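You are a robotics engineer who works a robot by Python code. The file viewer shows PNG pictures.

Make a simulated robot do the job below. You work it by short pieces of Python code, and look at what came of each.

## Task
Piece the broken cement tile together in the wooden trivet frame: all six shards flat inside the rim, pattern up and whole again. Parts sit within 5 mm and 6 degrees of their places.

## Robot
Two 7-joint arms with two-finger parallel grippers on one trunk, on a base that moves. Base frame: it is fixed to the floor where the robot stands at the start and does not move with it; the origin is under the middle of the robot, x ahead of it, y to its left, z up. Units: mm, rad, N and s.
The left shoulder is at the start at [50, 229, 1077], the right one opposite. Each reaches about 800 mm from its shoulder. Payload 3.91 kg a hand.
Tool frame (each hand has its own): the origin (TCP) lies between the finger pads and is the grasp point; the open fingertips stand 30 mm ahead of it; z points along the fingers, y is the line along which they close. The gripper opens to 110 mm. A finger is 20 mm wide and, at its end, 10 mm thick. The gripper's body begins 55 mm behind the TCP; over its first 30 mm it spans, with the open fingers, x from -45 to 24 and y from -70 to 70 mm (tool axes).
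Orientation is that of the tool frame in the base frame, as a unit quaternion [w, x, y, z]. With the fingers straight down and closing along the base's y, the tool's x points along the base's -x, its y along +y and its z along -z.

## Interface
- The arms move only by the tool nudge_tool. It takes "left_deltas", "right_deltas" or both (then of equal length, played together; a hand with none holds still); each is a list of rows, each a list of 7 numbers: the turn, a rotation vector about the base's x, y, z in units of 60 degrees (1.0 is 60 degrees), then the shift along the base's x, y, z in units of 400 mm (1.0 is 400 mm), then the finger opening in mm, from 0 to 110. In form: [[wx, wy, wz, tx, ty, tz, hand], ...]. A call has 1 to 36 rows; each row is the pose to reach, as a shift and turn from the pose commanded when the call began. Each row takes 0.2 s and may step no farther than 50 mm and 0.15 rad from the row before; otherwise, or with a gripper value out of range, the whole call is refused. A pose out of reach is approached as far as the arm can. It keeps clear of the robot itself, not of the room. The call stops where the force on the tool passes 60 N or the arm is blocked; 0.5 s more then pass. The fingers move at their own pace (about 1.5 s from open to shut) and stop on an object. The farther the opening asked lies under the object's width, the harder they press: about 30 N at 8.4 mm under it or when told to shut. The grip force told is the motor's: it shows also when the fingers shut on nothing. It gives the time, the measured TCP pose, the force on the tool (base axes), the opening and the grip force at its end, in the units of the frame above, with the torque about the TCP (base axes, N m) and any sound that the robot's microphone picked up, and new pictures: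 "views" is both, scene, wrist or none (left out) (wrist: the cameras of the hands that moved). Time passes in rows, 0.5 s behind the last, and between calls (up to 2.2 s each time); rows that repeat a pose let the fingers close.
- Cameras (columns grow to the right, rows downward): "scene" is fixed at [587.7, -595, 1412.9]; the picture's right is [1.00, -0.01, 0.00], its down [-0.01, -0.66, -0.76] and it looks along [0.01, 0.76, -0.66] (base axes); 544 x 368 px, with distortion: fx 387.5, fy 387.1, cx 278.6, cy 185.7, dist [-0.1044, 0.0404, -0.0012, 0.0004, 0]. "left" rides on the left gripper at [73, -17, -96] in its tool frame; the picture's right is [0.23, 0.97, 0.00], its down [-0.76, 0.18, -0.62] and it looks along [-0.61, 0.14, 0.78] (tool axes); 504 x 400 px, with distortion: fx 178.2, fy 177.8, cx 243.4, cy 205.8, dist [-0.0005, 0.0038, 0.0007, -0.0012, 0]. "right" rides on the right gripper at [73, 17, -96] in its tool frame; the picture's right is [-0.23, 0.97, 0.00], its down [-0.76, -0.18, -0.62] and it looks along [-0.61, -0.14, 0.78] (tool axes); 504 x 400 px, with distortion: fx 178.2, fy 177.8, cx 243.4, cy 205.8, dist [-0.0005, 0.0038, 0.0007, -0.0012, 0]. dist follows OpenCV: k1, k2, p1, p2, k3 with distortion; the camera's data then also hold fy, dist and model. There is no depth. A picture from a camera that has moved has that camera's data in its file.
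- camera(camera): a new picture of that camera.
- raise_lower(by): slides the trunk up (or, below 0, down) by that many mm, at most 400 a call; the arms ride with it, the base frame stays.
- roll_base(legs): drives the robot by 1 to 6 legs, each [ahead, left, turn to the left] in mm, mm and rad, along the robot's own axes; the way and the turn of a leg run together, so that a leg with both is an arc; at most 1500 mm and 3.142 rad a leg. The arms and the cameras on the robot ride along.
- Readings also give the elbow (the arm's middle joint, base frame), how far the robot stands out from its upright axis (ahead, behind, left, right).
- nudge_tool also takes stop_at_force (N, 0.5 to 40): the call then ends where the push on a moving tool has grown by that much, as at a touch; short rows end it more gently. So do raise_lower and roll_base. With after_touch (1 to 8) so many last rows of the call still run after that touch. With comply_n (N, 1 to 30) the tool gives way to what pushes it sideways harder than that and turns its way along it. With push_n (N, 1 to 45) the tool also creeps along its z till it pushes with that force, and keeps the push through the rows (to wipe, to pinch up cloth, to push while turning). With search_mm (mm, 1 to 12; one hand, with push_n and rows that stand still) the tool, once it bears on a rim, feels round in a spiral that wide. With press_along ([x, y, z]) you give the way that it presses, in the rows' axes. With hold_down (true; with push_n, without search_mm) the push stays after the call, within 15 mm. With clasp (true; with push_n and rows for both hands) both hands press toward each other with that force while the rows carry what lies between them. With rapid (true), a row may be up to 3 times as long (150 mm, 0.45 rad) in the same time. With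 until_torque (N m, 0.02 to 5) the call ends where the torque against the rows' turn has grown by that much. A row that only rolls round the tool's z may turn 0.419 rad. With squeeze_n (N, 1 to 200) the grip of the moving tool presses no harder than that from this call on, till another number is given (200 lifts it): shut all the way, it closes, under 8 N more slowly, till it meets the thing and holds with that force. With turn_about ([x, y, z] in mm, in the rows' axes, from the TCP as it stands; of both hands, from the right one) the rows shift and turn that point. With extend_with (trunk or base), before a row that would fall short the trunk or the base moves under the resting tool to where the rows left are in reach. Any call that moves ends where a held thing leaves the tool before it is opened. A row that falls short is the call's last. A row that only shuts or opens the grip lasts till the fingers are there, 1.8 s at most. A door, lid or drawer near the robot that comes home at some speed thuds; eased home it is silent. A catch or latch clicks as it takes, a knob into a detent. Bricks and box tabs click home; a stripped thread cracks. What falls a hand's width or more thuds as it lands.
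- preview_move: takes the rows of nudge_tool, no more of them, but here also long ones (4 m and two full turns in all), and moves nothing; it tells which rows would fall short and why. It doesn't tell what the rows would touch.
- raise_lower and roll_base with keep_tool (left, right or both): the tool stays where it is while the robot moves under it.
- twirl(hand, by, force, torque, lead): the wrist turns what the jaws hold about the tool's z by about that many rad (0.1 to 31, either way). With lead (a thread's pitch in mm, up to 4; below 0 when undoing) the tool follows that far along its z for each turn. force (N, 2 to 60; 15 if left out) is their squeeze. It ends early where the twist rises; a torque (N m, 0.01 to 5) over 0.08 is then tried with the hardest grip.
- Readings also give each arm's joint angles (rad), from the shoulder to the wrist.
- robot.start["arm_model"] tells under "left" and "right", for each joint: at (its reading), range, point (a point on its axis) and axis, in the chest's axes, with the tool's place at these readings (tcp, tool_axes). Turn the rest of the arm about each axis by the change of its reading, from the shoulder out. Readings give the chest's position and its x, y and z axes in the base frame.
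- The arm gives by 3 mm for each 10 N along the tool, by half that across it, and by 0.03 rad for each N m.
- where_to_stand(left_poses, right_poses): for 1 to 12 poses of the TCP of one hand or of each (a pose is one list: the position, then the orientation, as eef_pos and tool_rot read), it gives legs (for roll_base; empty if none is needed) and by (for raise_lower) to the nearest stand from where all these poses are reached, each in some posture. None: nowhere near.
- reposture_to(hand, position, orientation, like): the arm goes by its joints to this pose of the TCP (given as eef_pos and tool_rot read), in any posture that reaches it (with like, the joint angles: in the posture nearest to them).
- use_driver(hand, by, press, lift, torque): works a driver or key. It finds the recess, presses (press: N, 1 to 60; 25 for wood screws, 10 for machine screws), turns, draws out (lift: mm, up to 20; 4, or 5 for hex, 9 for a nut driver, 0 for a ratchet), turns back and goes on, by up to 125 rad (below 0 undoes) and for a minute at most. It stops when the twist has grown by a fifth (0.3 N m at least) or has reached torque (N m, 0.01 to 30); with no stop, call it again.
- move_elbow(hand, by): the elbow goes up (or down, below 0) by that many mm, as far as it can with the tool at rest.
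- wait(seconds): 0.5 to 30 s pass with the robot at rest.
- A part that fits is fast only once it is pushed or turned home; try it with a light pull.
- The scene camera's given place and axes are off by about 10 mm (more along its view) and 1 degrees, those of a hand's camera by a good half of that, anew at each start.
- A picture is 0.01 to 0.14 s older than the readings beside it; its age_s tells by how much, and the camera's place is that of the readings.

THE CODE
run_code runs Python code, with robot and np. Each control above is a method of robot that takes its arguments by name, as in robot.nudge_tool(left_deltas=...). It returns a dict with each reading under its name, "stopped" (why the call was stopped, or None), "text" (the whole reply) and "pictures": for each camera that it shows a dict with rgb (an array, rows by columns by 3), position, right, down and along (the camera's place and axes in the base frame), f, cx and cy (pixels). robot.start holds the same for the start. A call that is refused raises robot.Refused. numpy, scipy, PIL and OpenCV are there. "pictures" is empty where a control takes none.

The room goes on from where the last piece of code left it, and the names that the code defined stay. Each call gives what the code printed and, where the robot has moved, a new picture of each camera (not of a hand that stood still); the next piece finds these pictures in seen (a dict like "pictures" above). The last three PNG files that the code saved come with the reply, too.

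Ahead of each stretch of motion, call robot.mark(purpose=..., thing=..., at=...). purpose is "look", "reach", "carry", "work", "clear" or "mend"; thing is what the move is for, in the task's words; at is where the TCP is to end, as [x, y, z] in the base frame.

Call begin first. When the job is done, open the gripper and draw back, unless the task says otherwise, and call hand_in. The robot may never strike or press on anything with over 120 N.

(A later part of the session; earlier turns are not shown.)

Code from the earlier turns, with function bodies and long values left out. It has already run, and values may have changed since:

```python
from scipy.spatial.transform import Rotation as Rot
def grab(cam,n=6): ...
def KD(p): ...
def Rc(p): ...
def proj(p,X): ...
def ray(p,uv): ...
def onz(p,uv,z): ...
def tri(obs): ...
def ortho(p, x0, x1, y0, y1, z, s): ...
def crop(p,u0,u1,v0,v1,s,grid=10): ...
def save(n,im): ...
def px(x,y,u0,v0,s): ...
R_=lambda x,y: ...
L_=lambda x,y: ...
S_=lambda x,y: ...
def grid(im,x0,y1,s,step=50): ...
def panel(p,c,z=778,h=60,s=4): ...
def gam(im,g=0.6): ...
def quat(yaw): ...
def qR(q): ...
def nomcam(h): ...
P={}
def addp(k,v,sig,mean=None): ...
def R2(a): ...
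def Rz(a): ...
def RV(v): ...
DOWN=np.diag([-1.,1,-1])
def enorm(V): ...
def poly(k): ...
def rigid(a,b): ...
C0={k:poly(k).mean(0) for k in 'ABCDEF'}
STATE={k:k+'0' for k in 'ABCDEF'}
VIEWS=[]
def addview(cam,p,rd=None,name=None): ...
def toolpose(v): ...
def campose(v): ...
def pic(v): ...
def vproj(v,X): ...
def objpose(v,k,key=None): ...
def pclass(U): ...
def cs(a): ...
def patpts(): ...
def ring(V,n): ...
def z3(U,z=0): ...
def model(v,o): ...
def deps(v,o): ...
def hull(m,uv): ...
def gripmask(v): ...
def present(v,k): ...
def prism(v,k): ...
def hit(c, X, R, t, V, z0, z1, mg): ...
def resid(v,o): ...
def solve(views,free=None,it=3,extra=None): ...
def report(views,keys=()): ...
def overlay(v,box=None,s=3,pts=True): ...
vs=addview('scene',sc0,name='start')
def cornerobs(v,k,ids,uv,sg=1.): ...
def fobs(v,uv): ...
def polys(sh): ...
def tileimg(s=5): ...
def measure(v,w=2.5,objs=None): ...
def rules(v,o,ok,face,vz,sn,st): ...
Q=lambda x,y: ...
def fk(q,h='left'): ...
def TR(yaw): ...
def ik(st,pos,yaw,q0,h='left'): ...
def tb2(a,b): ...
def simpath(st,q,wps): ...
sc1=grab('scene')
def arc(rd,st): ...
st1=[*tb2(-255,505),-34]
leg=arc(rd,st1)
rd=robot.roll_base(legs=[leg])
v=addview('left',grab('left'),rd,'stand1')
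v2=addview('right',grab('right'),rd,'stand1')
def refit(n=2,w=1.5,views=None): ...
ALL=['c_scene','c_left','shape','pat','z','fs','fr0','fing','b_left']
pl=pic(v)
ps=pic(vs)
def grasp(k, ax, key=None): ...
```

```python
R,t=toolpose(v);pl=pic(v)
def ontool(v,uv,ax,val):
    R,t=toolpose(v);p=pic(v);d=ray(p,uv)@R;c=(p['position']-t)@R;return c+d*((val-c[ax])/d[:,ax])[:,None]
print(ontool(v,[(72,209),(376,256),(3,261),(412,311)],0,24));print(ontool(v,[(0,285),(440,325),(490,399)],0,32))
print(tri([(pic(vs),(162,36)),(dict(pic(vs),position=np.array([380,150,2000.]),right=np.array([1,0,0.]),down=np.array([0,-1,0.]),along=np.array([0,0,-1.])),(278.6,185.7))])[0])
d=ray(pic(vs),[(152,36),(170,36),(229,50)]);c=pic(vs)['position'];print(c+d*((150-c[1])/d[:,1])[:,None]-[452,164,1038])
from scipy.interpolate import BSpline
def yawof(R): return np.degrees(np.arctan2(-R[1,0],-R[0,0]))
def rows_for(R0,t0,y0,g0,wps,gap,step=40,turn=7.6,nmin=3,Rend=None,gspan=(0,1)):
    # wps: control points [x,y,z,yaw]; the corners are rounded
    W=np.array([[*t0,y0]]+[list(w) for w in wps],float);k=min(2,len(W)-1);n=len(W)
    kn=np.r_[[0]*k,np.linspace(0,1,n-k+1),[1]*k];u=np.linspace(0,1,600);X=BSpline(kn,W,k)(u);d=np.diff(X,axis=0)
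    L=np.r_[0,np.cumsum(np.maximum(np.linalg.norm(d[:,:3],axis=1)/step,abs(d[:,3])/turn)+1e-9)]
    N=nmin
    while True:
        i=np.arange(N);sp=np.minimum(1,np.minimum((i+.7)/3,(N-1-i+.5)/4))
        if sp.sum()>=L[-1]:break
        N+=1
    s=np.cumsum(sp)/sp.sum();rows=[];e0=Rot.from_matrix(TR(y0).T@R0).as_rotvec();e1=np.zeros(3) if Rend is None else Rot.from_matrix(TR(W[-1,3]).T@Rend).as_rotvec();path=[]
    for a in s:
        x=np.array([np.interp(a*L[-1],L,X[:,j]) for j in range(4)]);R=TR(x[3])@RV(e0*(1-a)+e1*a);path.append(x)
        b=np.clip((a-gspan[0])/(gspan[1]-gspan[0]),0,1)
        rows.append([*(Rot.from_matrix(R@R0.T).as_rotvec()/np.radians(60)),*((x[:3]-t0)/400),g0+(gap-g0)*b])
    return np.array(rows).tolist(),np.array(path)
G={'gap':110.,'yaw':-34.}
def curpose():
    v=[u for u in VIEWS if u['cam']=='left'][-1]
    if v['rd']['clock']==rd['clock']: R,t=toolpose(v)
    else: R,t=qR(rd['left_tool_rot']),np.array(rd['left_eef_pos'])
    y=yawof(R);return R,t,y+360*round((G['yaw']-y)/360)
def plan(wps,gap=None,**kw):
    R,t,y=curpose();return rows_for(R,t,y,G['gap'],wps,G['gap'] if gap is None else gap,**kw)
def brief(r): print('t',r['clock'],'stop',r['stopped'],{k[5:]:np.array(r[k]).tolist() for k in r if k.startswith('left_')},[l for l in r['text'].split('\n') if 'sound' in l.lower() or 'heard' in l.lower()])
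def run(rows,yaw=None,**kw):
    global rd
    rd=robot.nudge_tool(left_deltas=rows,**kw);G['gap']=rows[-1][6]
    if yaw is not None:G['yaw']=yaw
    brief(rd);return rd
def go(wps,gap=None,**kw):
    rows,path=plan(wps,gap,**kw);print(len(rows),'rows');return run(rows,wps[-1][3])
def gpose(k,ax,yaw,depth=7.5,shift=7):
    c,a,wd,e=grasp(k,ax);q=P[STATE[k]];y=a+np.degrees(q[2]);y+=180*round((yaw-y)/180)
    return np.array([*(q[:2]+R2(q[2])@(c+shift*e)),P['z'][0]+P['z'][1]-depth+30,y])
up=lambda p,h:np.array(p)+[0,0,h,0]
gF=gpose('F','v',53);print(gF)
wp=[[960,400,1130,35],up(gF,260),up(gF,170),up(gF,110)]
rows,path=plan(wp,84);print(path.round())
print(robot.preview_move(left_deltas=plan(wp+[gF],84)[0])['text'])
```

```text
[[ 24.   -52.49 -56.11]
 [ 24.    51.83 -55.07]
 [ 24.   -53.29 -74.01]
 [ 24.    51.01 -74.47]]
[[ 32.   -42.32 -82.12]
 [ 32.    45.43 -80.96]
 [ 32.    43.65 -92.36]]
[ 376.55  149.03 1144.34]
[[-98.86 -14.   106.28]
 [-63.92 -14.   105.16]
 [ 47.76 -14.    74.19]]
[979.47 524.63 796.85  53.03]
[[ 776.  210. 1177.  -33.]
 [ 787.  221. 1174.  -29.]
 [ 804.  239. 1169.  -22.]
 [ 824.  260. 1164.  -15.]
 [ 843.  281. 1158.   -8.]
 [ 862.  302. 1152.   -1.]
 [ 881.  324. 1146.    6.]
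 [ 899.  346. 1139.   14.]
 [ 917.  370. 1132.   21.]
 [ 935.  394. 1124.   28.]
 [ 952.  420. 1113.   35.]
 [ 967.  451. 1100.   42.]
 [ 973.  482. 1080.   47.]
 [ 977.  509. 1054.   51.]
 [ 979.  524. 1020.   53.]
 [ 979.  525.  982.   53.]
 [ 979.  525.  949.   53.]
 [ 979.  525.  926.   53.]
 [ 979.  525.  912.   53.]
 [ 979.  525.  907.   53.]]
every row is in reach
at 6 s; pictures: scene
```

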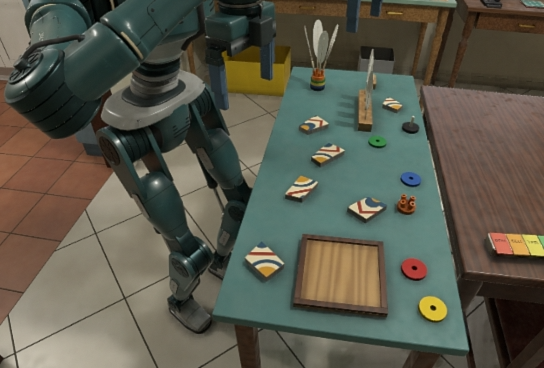

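```python
robot.mark(purpose='reach',thing='corner shard behind the feather stand',at=gF[:3].tolist())
run(rows,53)
def look(name,n=6,free=(),ws=(3,2,1.5)):
    v=addview('left',grab('left',n),rd,name)
    for w in ws: measure(v,w);solve([v],free=['v%d'%v['id']]+list(free))
    return v
v=look('aboveF',free=['F0']);refit(2)
report([v],ALL+['F0','v%d'%v['id']]);save('a.png',overlay(v))
save('b.png',gam(crop(grab('scene'),280,460,0,150,6,20),.8))
```

```text
t 10.8 stop None {'eef_pos': [979.1, 524.0, 906.8], 'tool_rot': [0.001, -0.447, 0.894, -0.001], 'contact_force': [-0.7, 0.1, 0.1], 'wrist_torque': [0.03, 0.0, 0.02], 'finger_gap': 83.1, 'grasp_force': 0.0, 'joint angles': [1.365, 1.269, -1.689, 1.25, 1.611, -1.251, 1.51], 'elbow': [727.9, 663.5, 1191.2]} []
6 left aboveF {'F': (110, 0.06), 'tab': (12, 0.21), 'fing': (47, 0.16)}
c_scene [0.0076, -0.0075, -0.0098, -6.7734, 1.0487, -3.5102] +- [0.001, 0.002, 0.001, 1.72, 1.095, 1.593]
c_left [-0.0065, 0.0035, 0.0032, -4.1074, 6.3749, -1.4798] +- [0.002, 0.001, 0.001, 0.294, 0.182, 0.384]
shape [74.226, -24.8435, 36.6866, -22.9481, 32.7592, -6.7401, 18.778, -18.8826, 19.0421, -30.4935, 19.1513, 0.684] +- [0.201, 0.307, 0.61, 0.389, 0.551, 0.231, 0.222, 0.461, 0.843, 0.575, 0.559, 0.266]
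pat [26.5527, 35.4767, 44.2401, 59.8639, 71.5723, 19.416, 17.815, 13.5169] +- [0.127, 0.212, 0.129, 0.297, 0.276, 0.491, 0.365, 0.281]
z [758.2979, 15.7235, 9.9783, 15.0782] +- [1.043, 0.748, 0.808, 0.774]
fs [75.506, 87.2377] +- [0.166, 0.188]
fr0 [715.039, -131.1615, -0.161] +- [0.605, 0.509, 0.002]
fing [9.5432, 0.3003] +- [0.053, 0.154]
b_left [-0.1195] +- [0.042]
F0 [984.2474, 532.8277, -2.2981] +- [0.636, 0.696, 0.004]
v6 [-0.0001, -0.0002, 0.0001, 0.1574, -0.2026, 0.4519] +- [0.001, 0.001, 0.001, 0.532, 0.535, 0.487]
at 11 s; pictures: scene, left, a.png, b.png
```

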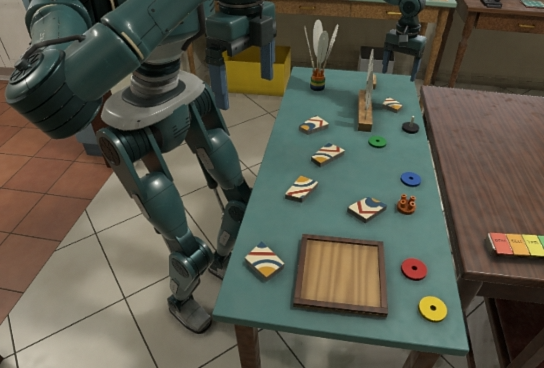

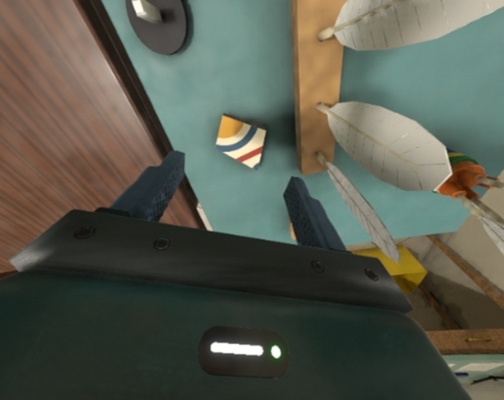

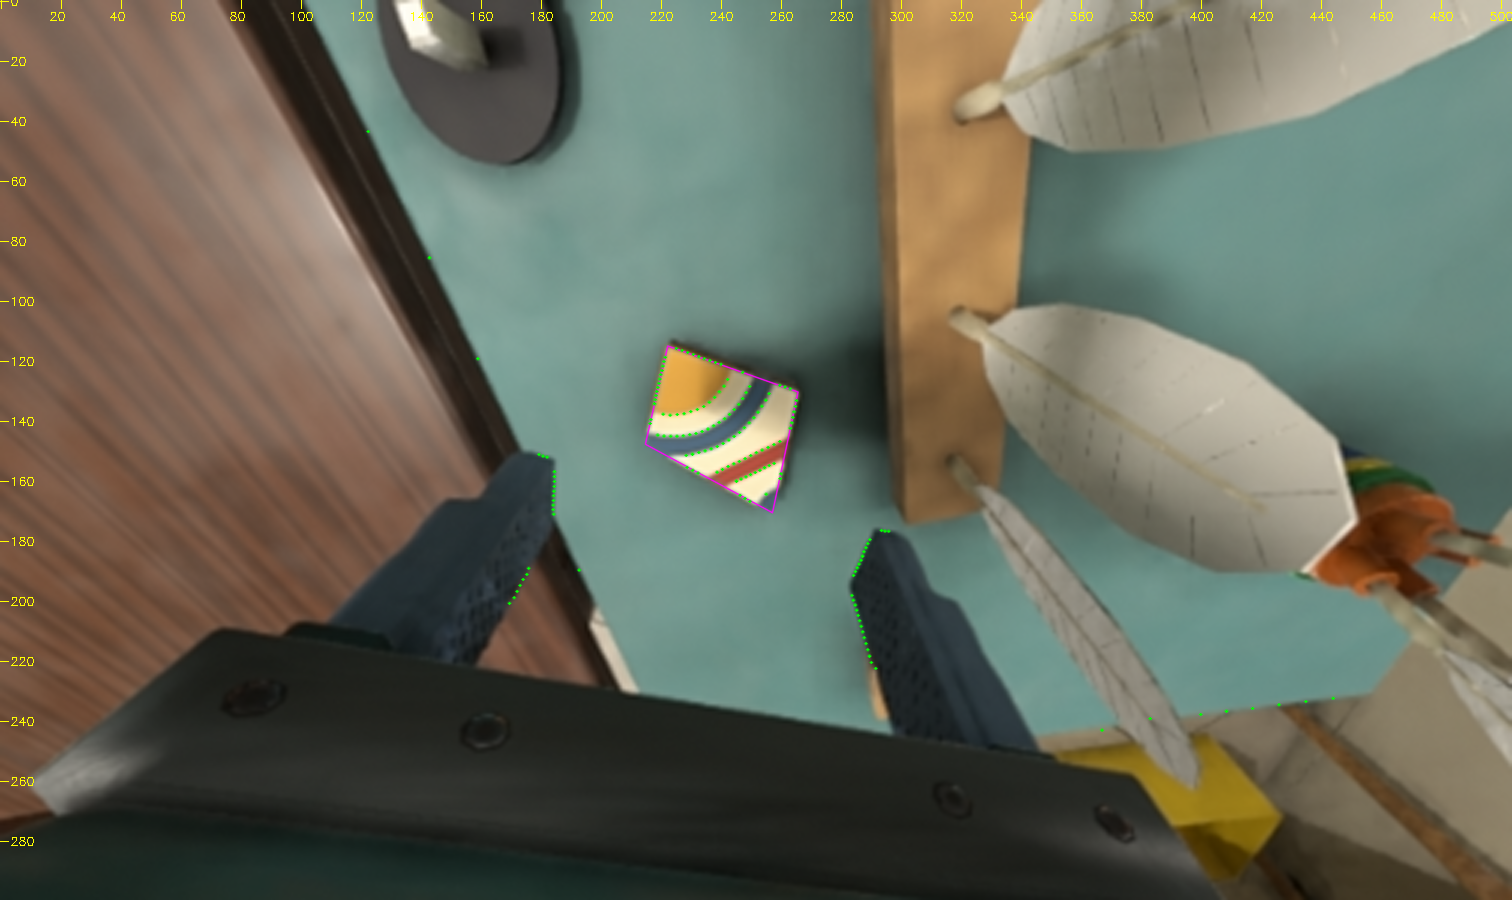

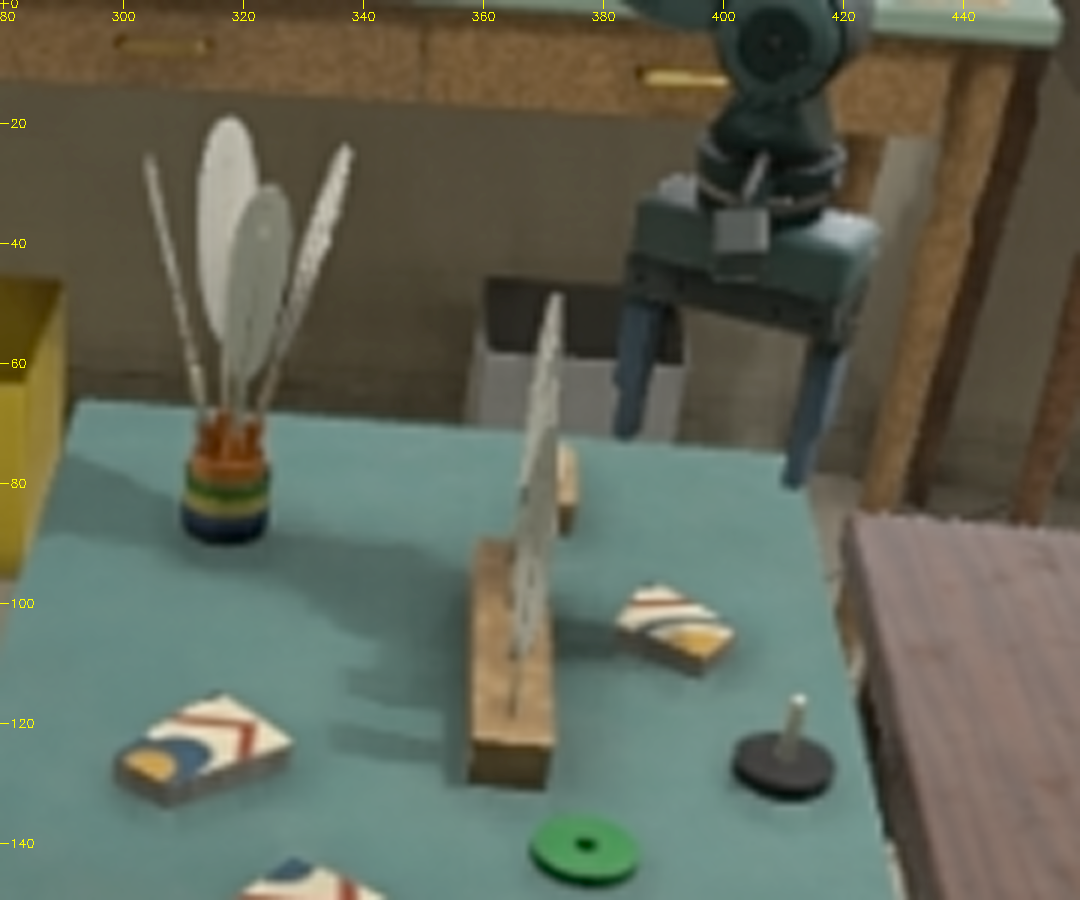

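```python
gF=gpose('F','v',53);print(gF)
go([gF],step=25)
v=look('atF',free=['F0']);v['skip']=['tab'];VIEWS[-2]['skip']=['tab'];refit(2)
report([v],ALL+['F0','v%d'%v['id']]);save('a.png',overlay(v,(120,360,90,270),6))
print(curpose()[1:],gpose('F','v',53))
```

```text
[979.47 526.13 796.52  53.21]
8 rows
t 12.9 stop None {'eef_pos': [980.2, 527.5, 796.3], 'tool_rot': [0.001, -0.447, 0.894, -0.001], 'contact_force': [-0.4, 0.0, -0.6], 'wrist_torque': [-0.02, -0.02, 0.0], 'finger_gap': 83.1, 'grasp_force': 0.1, 'joint angles': [1.11, 1.105, -1.689, 1.005, 1.688, -1.011, 1.412], 'elbow': [741.7, 626.2, 1141.9]} []
7 left atF {'F': (124, 0.08), 'fing': (29, 0.19)}
c_scene [0.0076, -0.0075, -0.0096, -6.4197, 0.6523, -3.06] +- [0.001, 0.002, 0.001, 1.718, 1.035, 1.61]
c_left [-0.0053, 0.0033, 0.0034, -3.8995, 6.3129, -1.5478] +- [0.001, 0.001, 0.001, 0.279, 0.168, 0.359]
shape [74.2336, -24.8544, 36.7061, -22.9495, 32.7812, -6.6899, 18.778, -18.9109, 19.0545, -30.4948, 19.1616, 0.7412] +- [0.184, 0.306, 0.61, 0.388, 0.315, 0.234, 0.178, 0.461, 0.842, 0.576, 0.346, 0.248]
pat [26.5614, 35.4318, 44.3101, 59.8281, 71.6651, 19.2949, 17.9729, 13.4677] +- [0.103, 0.149, 0.117, 0.268, 0.261, 0.424, 0.308, 0.273]
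z [758.0987, 15.9228, 10.1888, 15.296] +- [0.917, 0.659, 0.732, 0.69]
fs [75.5573, 87.2908] +- [0.163, 0.184]
fr0 [715.5112, -131.2005, -0.1609] +- [0.583, 0.469, 0.002]
fing [9.5384, 0.3615] +- [0.053, 0.143]
b_left [-0.1374] +- [0.033]
F0 [984.8913, 533.6141, -2.2973] +- [0.46, 0.556, 0.003]
v7 [0.0002, 0.0002, -0.0001, -0.678, -0.9356, -0.3357] +- [0.001, 0.001, 0.001, 0.421, 0.412, 0.368]
(array([979.59, 527.11, 796.09]), np.float64(53.19609134246465)) [980.11 526.88 796.52  53.3 ]
at 13 s; pictures: scene, left, a.png
```

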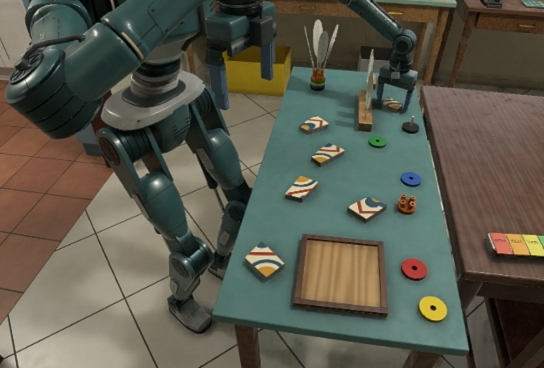

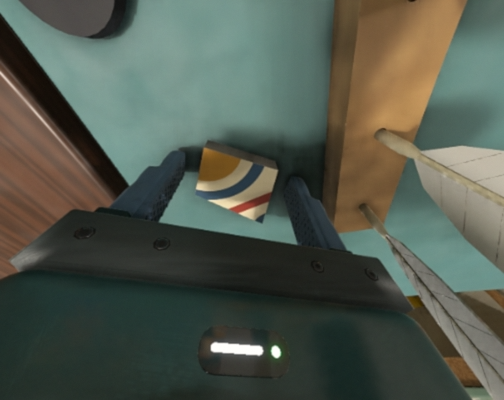

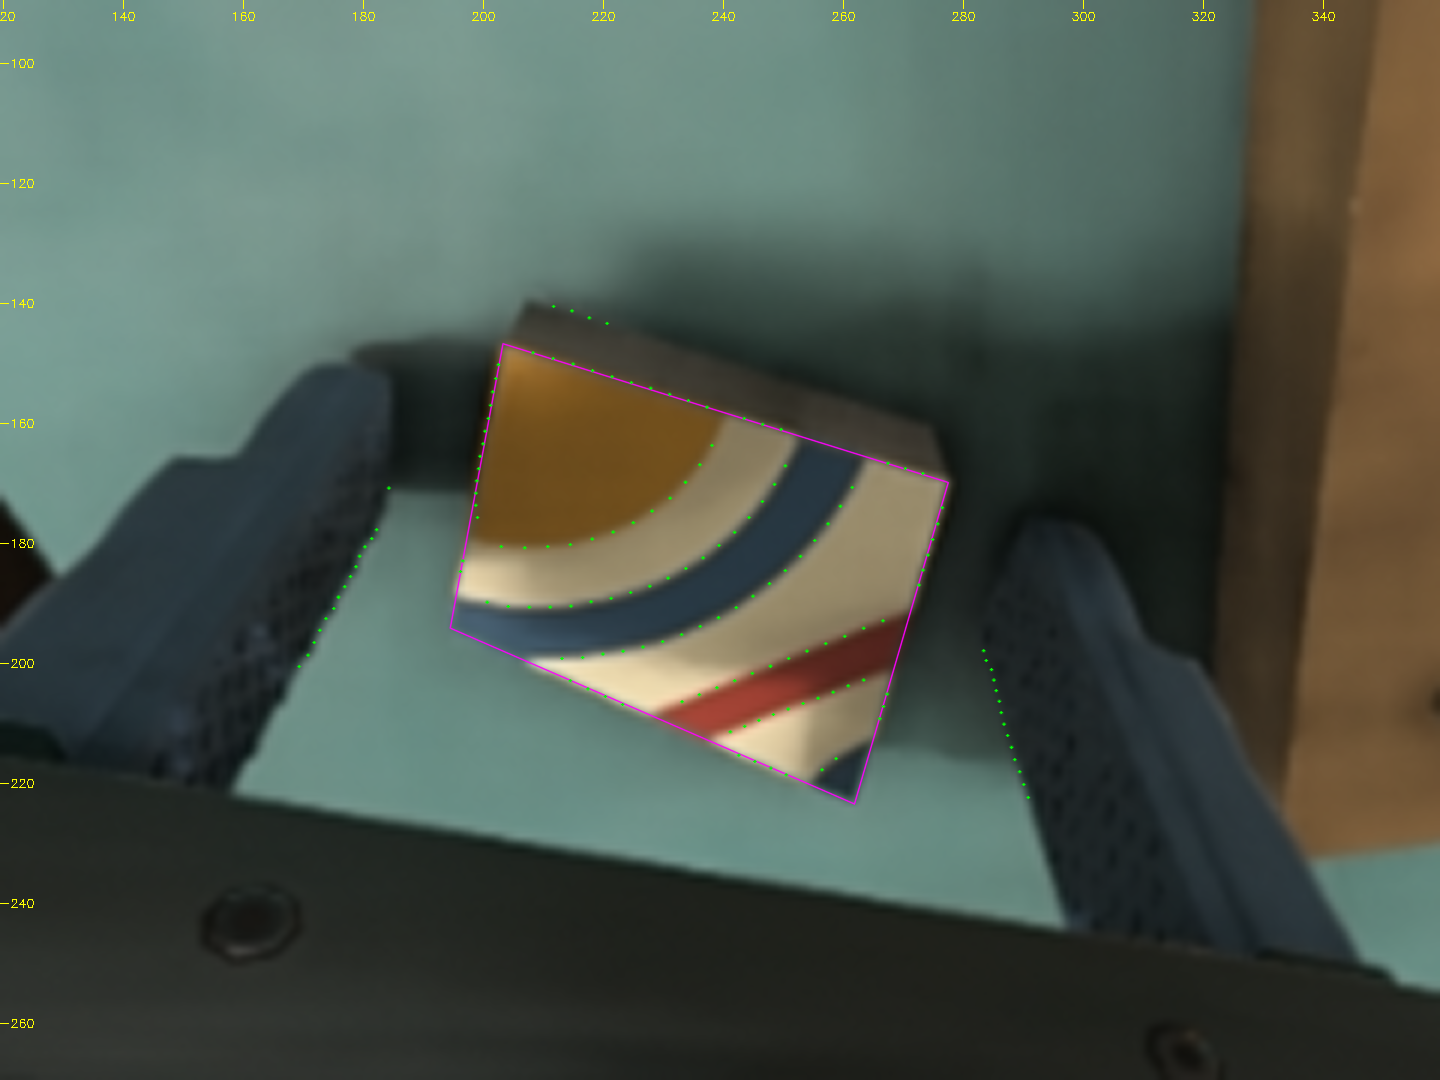

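```python
def inhand(k,v,n=''):
    R,t=toolpose(v);Ro,to=objpose(v,k);M=(R@DOWN).T@Ro;p=(R@DOWN).T@(to-t);key=k+'hl'+n
    addp(key,[p[0],p[1],np.arctan2(M[1,0],M[0,0]),p[2],0,0],[5,5,.2,2,.03,.03]);STATE[k]=key;return key
vF=v
run([[0]*6+[50.]]*2,squeeze_n=22)
key=inhand('F',vF);print(P[key].round(3).tolist())
v=look('gripF',free=[key]);report([v],[key]);save('a.png',overlay(v,(120,360,90,270),5))
```

```text
t 14.5 stop None {'eef_pos': [980.5, 527.8, 796.5], 'tool_rot': [0.001, -0.447, 0.894, -0.001], 'contact_force': [0.6, 0.1, 0.3], 'mean force': [0.15, -0.08, 0.01], 'wrist_torque': [-0.01, 0.02, -0.01], 'finger_gap': 59.0, 'grasp_force': 18.1, 'joint angles': [1.11, 1.105, -1.689, 1.005, 1.686, -1.011, 1.41], 'elbow': [741.7, 626.2, 1141.9]} []
[8.39, -0.308, 3.057, -22.07, 0.0, 0.0]
8 left gripF {'F': (96, 0.07), 'tab': (5, 0.7), 'fing': (20, 0.33)}
Fhl [7.6562, 0.2028, 3.0579, -21.8785, -0.0007, 0.0061] +- [0.326, 0.115, 0.003, 0.558, 0.005, 0.008]
at 15 s; pictures: scene, left, a.png
```

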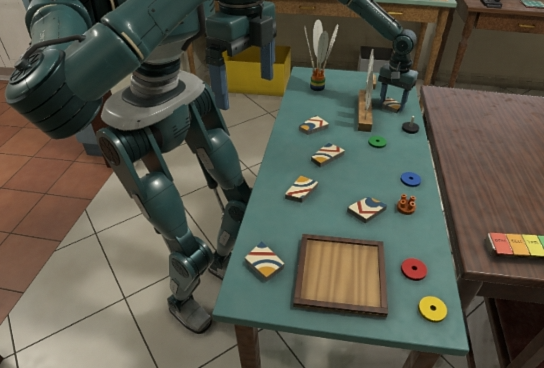

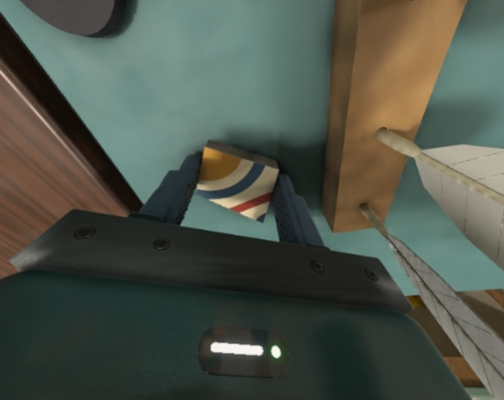

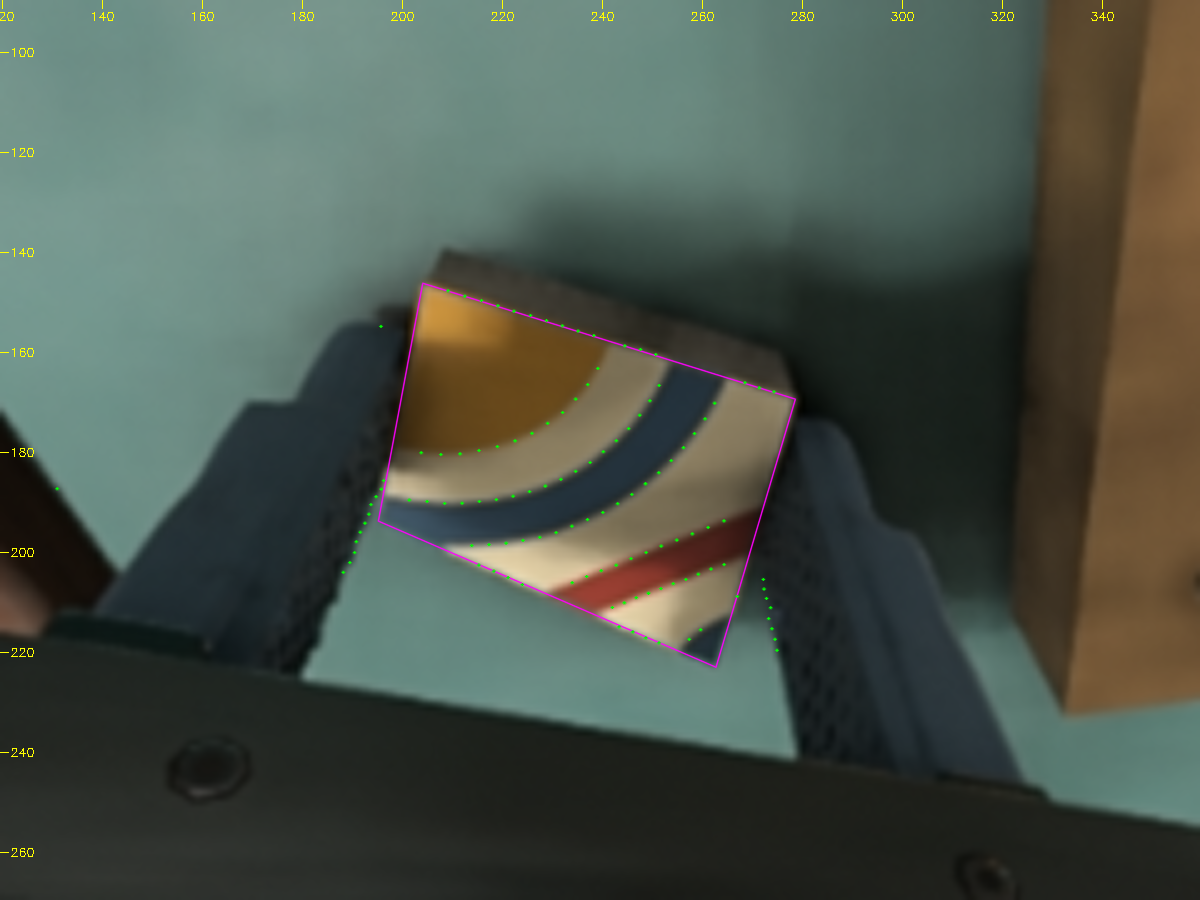

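```python
def fixtab():
    for u in VIEWS[6:]:
        u['skip']=list(set(u.get('skip',[])+['tab']));u['obs'].pop('tab',None)
fixtab();v['skip']+=['fing'];v['obs'].pop('fing',None)
def look(name,n=6,free=(),ws=(3,2,1.5),skip=()):
    v=addview('left',grab('left',n),rd,name);v['skip']=['tab']+list(skip)+(['fing'] if rd['left_grasp_force']>3 else [])
    for w in ws: measure(v,w);solve([v],free=['v%d'%v['id']]+list(free))
    return v
robot.mark(purpose='carry',thing='first corner shard',at=[681,-67,806])
wp=[up(gF,90),up(gF,135)+[-8,-40,0,0],[935,310,925,50],[850,250,915,-20],[748,258,900,-94]]
rows,path=plan(wp);print(path.round());pv=robot.preview_move(left_deltas=rows)['text'];print(pv)
if pv.startswith('every row'):
    run(rows,-94)
    key=inhand('F',v,'2');v=look('carryF',free=[key]);report([v],[key]);save('a.png',overlay(v))
```

```text
[[981. 528. 806.  53.]
 [980. 527. 829.  53.]
 [979. 523. 865.  53.]
 [976. 511. 902.  53.]
 [970. 479. 923.  53.]
 [962. 440. 928.  52.]
 [954. 401. 928.  52.]
 [944. 362. 927.  49.]
 [930. 328. 925.  43.]
 [919. 307. 923.  35.]
 [908. 294. 922.  27.]
 [898. 285. 921.  20.]
 [889. 278. 920.  12.]
 [880. 272. 918.   5.]
 [870. 268. 917.  -3.]
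 [860. 265. 916. -11.]
 [850. 262. 915. -18.]
 [840. 260. 913. -26.]
 [830. 259. 912. -33.]
 [820. 258. 910. -41.]
 [810. 257. 909. -48.]
 [800. 256. 908. -56.]
 [790. 256. 906. -64.]
 [779. 256. 905. -71.]
 [769. 257. 903. -79.]
 [760. 257. 902. -85.]
 [753. 258. 901. -90.]
 [749. 258. 900. -93.]
 [748. 258. 900. -94.]]
every row is in reach
t 20.8 stop None {'eef_pos': [746.5, 256.7, 898.7], 'tool_rot': [0.003, 0.731, 0.682, 0.002], 'contact_force': [0.1, 0.1, -1.4], 'wrist_torque': [0.0, 0.02, -0.03], 'finger_gap': 59.0, 'grasp_force': 18.2, 'joint angles': [1.442, 0.836, -1.836, 1.951, 1.344, -1.272, 0.122], 'elbow': [781.4, 540.7, 1182.7]} []
9 left carryF {'D': (96, 0.1), 'F': (87, 0.09)}
Fhl2 [7.6334, 0.1652, 3.0597, -21.8436, 0.0027, 0.0112] +- [0.336, 0.122, 0.003, 0.58, 0.006, 0.009]
at 21 s; pictures: scene, left, a.png
```

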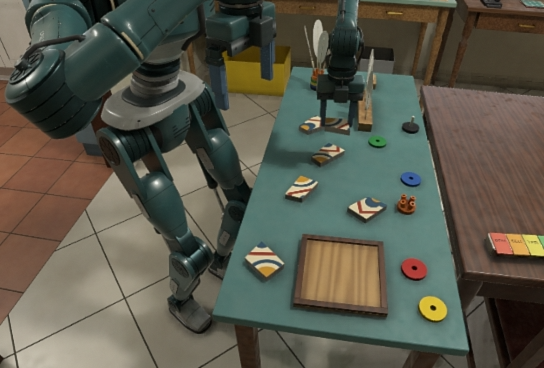

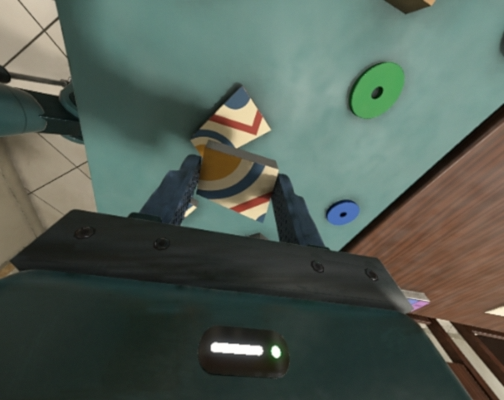

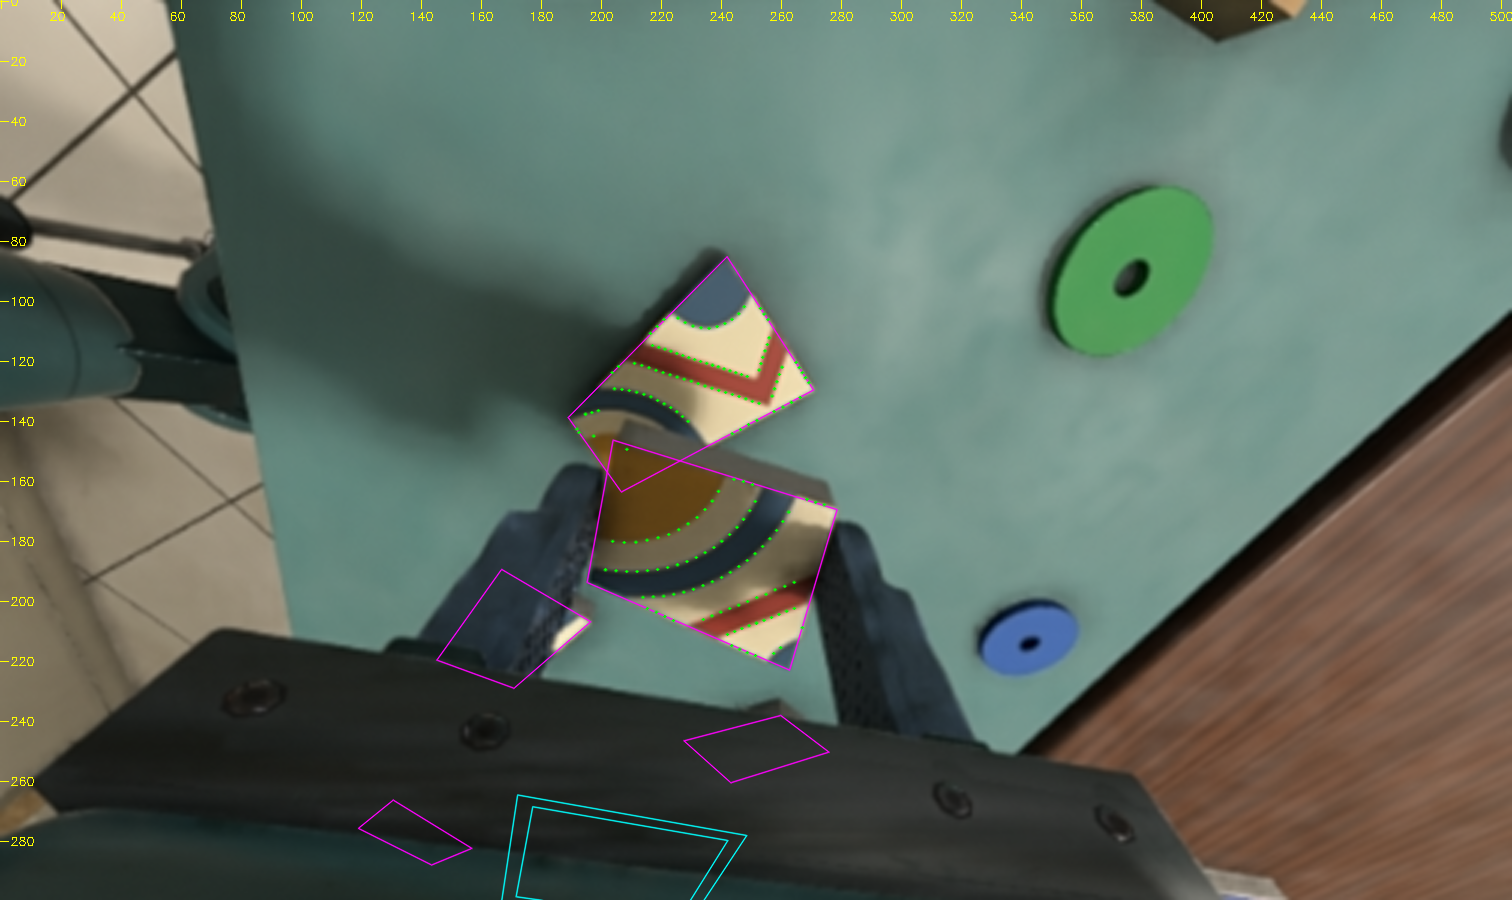

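```python
st2=[232,-5,np.degrees(rd['robot x, y, heading'][2]),140]
q=simpath(st2,np.array(rd['left_joint angles']),[('Fp',[680,-75,806,-95]),('D',[730,263,796,-137]),('Dp',[750,-88,806,-3]),('E',[708,407,796,-52]),('Ep',[755,-135,806,-95]),('A',[559,-102,796,-133]),('Ap',[745,-185,806,-95]),('B',[653,120,796,-125]),('Bp',[672,-175,806,-12]),('C',[805,45,796,34]),('Cp',[677,-125,806,-19])])
leg=arc(rd,st2);print(leg)
rd=robot.roll_base(legs=[leg]);print(rd['text'])
v=look('stand2',free=[key]);refit(2);report([v],ALL+[key]);save('a.png',overlay(v))
```

```text
Fp [ 1.27  0.75 -1.9   1.75  1.22 -1.1   0.07] 0.0 elbow [ 702.  189. 1139.]
D [ 1.18  1.6  -2.01  1.78  1.36 -0.77 -1.52] 0.0 elbow [ 584.  408. 1205.]
Dp [ 1.29  0.7  -1.87  1.48  1.37 -1.08  1.42] 0.0 elbow [ 704.  171. 1141.]
E [ 1.2   1.81 -2.15  1.58  1.7  -0.63 -0.62] 0.0 elbow [ 530.  438. 1227.]
Ep [ 1.3   0.55 -1.88  1.32  1.44 -1.09 -0.21] 0.0 elbow [ 702.  125. 1138.]
A [ 1.29  0.53 -2.06  1.94  1.07 -1.1  -0.12] 0.0 elbow [ 700.  121. 1130.]
Ap [ 1.28  0.4  -1.84  1.17  1.45 -1.12 -0.21] 0.0 elbow [ 691.   80. 1128.]
B [ 1.23  1.33 -2.08  2.09  0.99 -0.92 -0.59] 0.0 elbow [ 640.  352. 1177.]
Bp [ 1.27  0.44 -1.86  1.47  1.32 -1.14  1.52] 0.0 elbow [ 694.   95. 1127.]
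C [ 1.24  1.01 -1.86  1.49  1.42 -0.99  1.75] 0.0 elbow [ 686.  266. 1152.]
Cp [ 1.28  0.6  -1.89  1.62  1.28 -1.11  1.41] 0.0 elbow [ 702.  141. 1133.]
[132.69243159793018, -313.2645026118162, 0.0]
clock: 23.9
left_eef_pos: [680.2, -77.6, 899.0]
left_tool_rot: [0.002, 0.731, 0.683, 0.002]
left_contact_force: [-0.5, -1.1, -1.6]
left_wrist_torque: [0.02, -0.03, 0.02]
left_finger_gap: 59.0
left_grasp_force: 18.7
left_joint angles: [1.442, 0.836, -1.836, 1.951, 1.344, -1.272, 0.124]
left_elbow: [716.7, 209.4, 1179.8]
right_eef_pos: [473.9, -352.9, 1141.6]
right_tool_rot: [0.0, 0.296, 0.955, 0.0]
right_contact_force: [-0.5, -0.2, 0.3]
right_wrist_torque: [0.03, 0.0, -0.01]
right_finger_gap: 110.1
right_grasp_force: 0.1
right_joint angles: [1.475, 0.677, -1.059, 1.993, -1.449, 2.012, -1.819]
right_elbow: [258.7, -517.3, 1200.6]
trunk travel left (down, up): [-436.0, 67.0]
robot x, y, heading: [244.6, -7.3, -0.603]
stands out: [463.0, 295.0, 511.0, 480.0]
chest position: [240.4, -9.9, 1216.0]
chest axes: [[0.8243, -0.5662, -0.0002], [0.5662, 0.8243, 0.0006], [-0.0002, -0.0006, 1.0]]
10 left stand2 {'A': (136, 0.08), 'C': (79, 0.05), 'F': (93, 0.07), 'fr': (138, 0.11)}
c_scene [0.0078, -0.0078, -0.0101, -6.991, 0.5908, -2.3326] +- [0.001, 0.002, 0.001, 1.553, 0.919, 1.428]
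c_left [-0.0055, 0.0037, 0.0033, -3.7559, 6.3569, -1.8241] +- [0.001, 0.001, 0.001, 0.246, 0.15, 0.318]
shape [74.023, -24.7368, 36.8228, -22.6772, 32.7438, -6.8837, 18.7303, -18.8471, 18.576, -30.4912, 18.9628, 0.8602] +- [0.135, 0.243, 0.427, 0.209, 0.249, 0.182, 0.137, 0.345, 0.505, 0.282, 0.271, 0.164]
pat [26.5012, 35.3052, 44.2322, 59.5492, 71.4969, 19.311, 17.9289, 13.3677] +- [0.083, 0.109, 0.093, 0.164, 0.164, 0.153, 0.133, 0.255]
z [758.6421, 15.8969, 10.2509, 15.2547] +- [0.825, 0.64, 0.678, 0.669]
fs [75.543, 87.2063] +- [0.126, 0.156]
fr0 [715.151, -131.4571, -0.1631] +- [0.41, 0.382, 0.001]
fing [9.5579, 0.4689] +- [0.052, 0.128]
b_left [-0.1572] +- [0.026]
Fhl2 [7.1405, 0.0144, 3.0561, -21.3385, -0.0025, 0.0048] +- [0.376, 0.145, 0.003, 0.587, 0.005, 0.007]
at 24 s; pictures: scene, right, left, a.png
```

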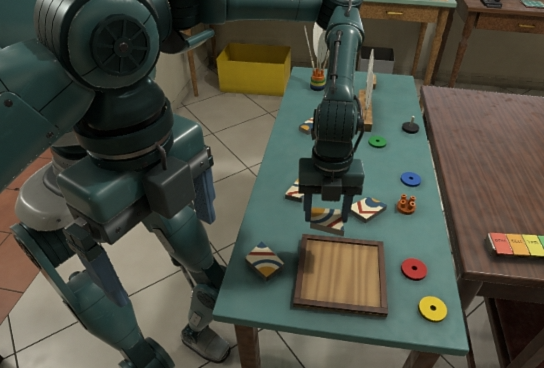

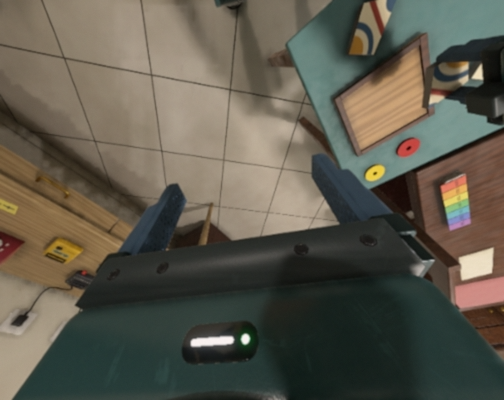

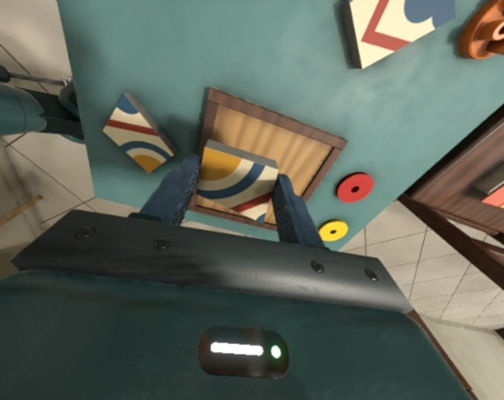

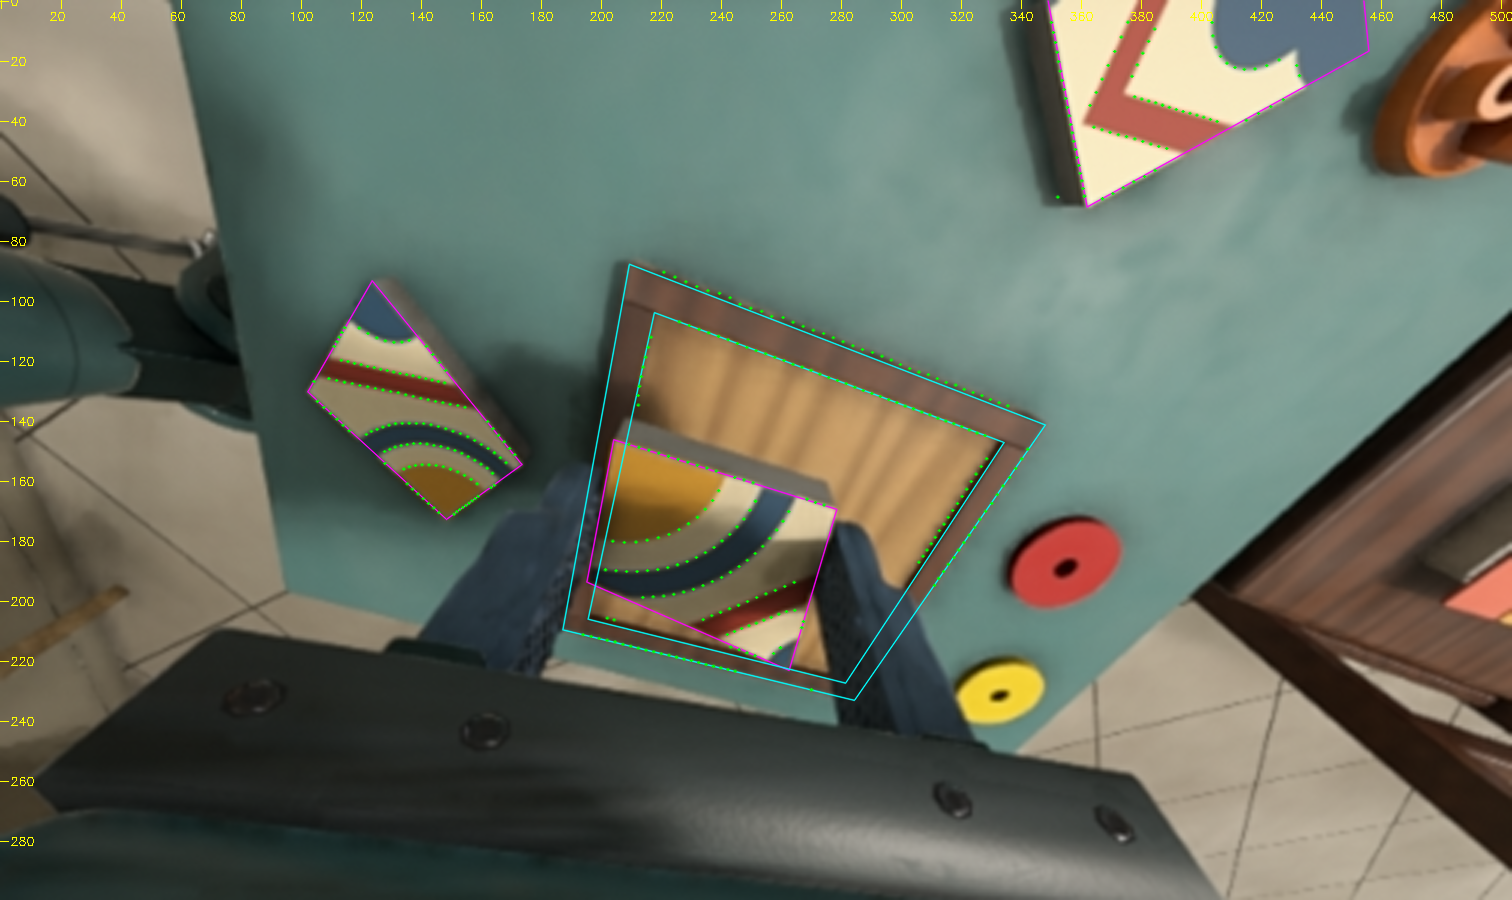

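```python
OFF={'F':(.8,.8),'D':(.8,-.8),'E':(0,-.8),'A':(-.8,-.8),'B':(-.8,.8),'C':(0,.4)}
def ppose(k,yaw,off=None):
    f=P[STATE['fr']];th=f[2]+np.pi/2;c=f[:2]+R2(th)@(C0[k]+(OFF[k] if off is None else off));q=P[STATE[k]];a=th-q[2];y=np.degrees(a);y+=360*round((yaw-y)/360)
    return np.array([*(c-R2(a)@q[:2]),P['z'][:3].sum()-q[3],y])
def status(v,ks):
    f=P[v['state']['fr']];th=f[2]+np.pi/2;W={}
    for k in ks:
        X=prism(v,k);R,t=objpose(v,k);W[k]=(X[:4,:2]-f[:2])@R2(th);a=(np.degrees(np.arctan2(R[1,0],R[0,0])-th)+180)%360-180
        rim=(P['fs'][0]-abs(W[k])).ravel()
        print(k,'off',(t[:2]-f[:2])@R2(th)-C0[k],'deg %.2f'%a,'above floor',X[4:,2]-P['z'][0]-P['z'][2],'rim gaps',rim[rim<8])
    for a,i,b,j in(('A',1,'E',3),('E',1,'D',3),('B',1,'C',3),('C',1,'F',3),('A',2,'B',0),('C',0,'E',2),('D',2,'F',0)):
        if a in W and b in W: print(a+b,(W[b][[j,(j+1)%4]]-W[a][i])@enorm(W[a])[i],end='  ')
    print()
pF=ppose('F',-94);print(pF)
go([up(pF,40),up(pF,9)],step=25)
v=look('hoverF',free=[key]);refit(2);report([v],ALL+[key]);status(v,'F');print(curpose()[1:],ppose('F',-94));save('a.png',overlay(v,(130,420,80,270),5))
```

```text
[678.98 -68.6  806.13 -94.44]
7 rows
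t 25.8 stop None {'eef_pos': [679.4, -69.2, 815.1], 'tool_rot': [0.001, 0.734, 0.679, 0.002], 'contact_force': [-0.1, -0.8, -0.1], 'wrist_torque': [-0.02, -0.02, -0.02], 'finger_gap': 59.0, 'grasp_force': 18.1, 'joint angles': [1.271, 0.787, -1.89, 1.824, 1.196, -1.127, 0.112], 'elbow': [708.8, 198.3, 1139.7]} []
11 left hoverF {'A': (114, 0.07), 'C': (51, 0.05), 'F': (94, 0.06), 'fr': (135, 0.16)}
c_scene [0.0079, -0.0077, -0.0102, -6.9391, 0.2122, -1.7772] +- [0.001, 0.002, 0.001, 1.496, 0.869, 1.395]
c_left [-0.005, 0.004, 0.0035, -3.6178, 6.3634, -1.9156] +- [0.001, 0.001, 0.001, 0.23, 0.142, 0.31]
shape [74.0125, -24.6887, 36.8251, -22.6416, 32.7387, -7.028, 18.7674, -18.8748, 18.5553, -30.5112, 19.0008, 0.8742] +- [0.128, 0.216, 0.427, 0.18, 0.237, 0.159, 0.134, 0.281, 0.504, 0.262, 0.259, 0.155]
pat [26.5137, 35.3141, 44.2429, 59.5377, 71.4755, 19.3181, 17.9141, 13.3665] +- [0.079, 0.098, 0.089, 0.153, 0.153, 0.142, 0.119, 0.252]
z [758.8657, 15.8214, 10.1915, 15.2018] +- [0.764, 0.59, 0.606, 0.597]
fs [75.6236, 87.2184] +- [0.104, 0.12]
fr0 [715.2106, -131.7072, -0.1631] +- [0.349, 0.344, 0.001]
fing [9.5609, 0.5215] +- [0.052, 0.125]
b_left [-0.1566] +- [0.021]
Fhl2 [7.0173, -0.01, 3.0565, -21.1592, -0.0023, 0.0048] +- [0.341, 0.131, 0.003, 0.526, 0.004, 0.006]
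F off [1.8  0.39] deg 0.02 above floor [8.79 9.16 9.04 8.75] rim gaps [-0.13 -0.19  1.24  1.34]

(array([679.52, -68.09, 814.97]), np.float64(-94.45262474621333)) [679.06 -68.98 806.04 -94.47]
at 26 s; pictures: scene, left, a.png
```

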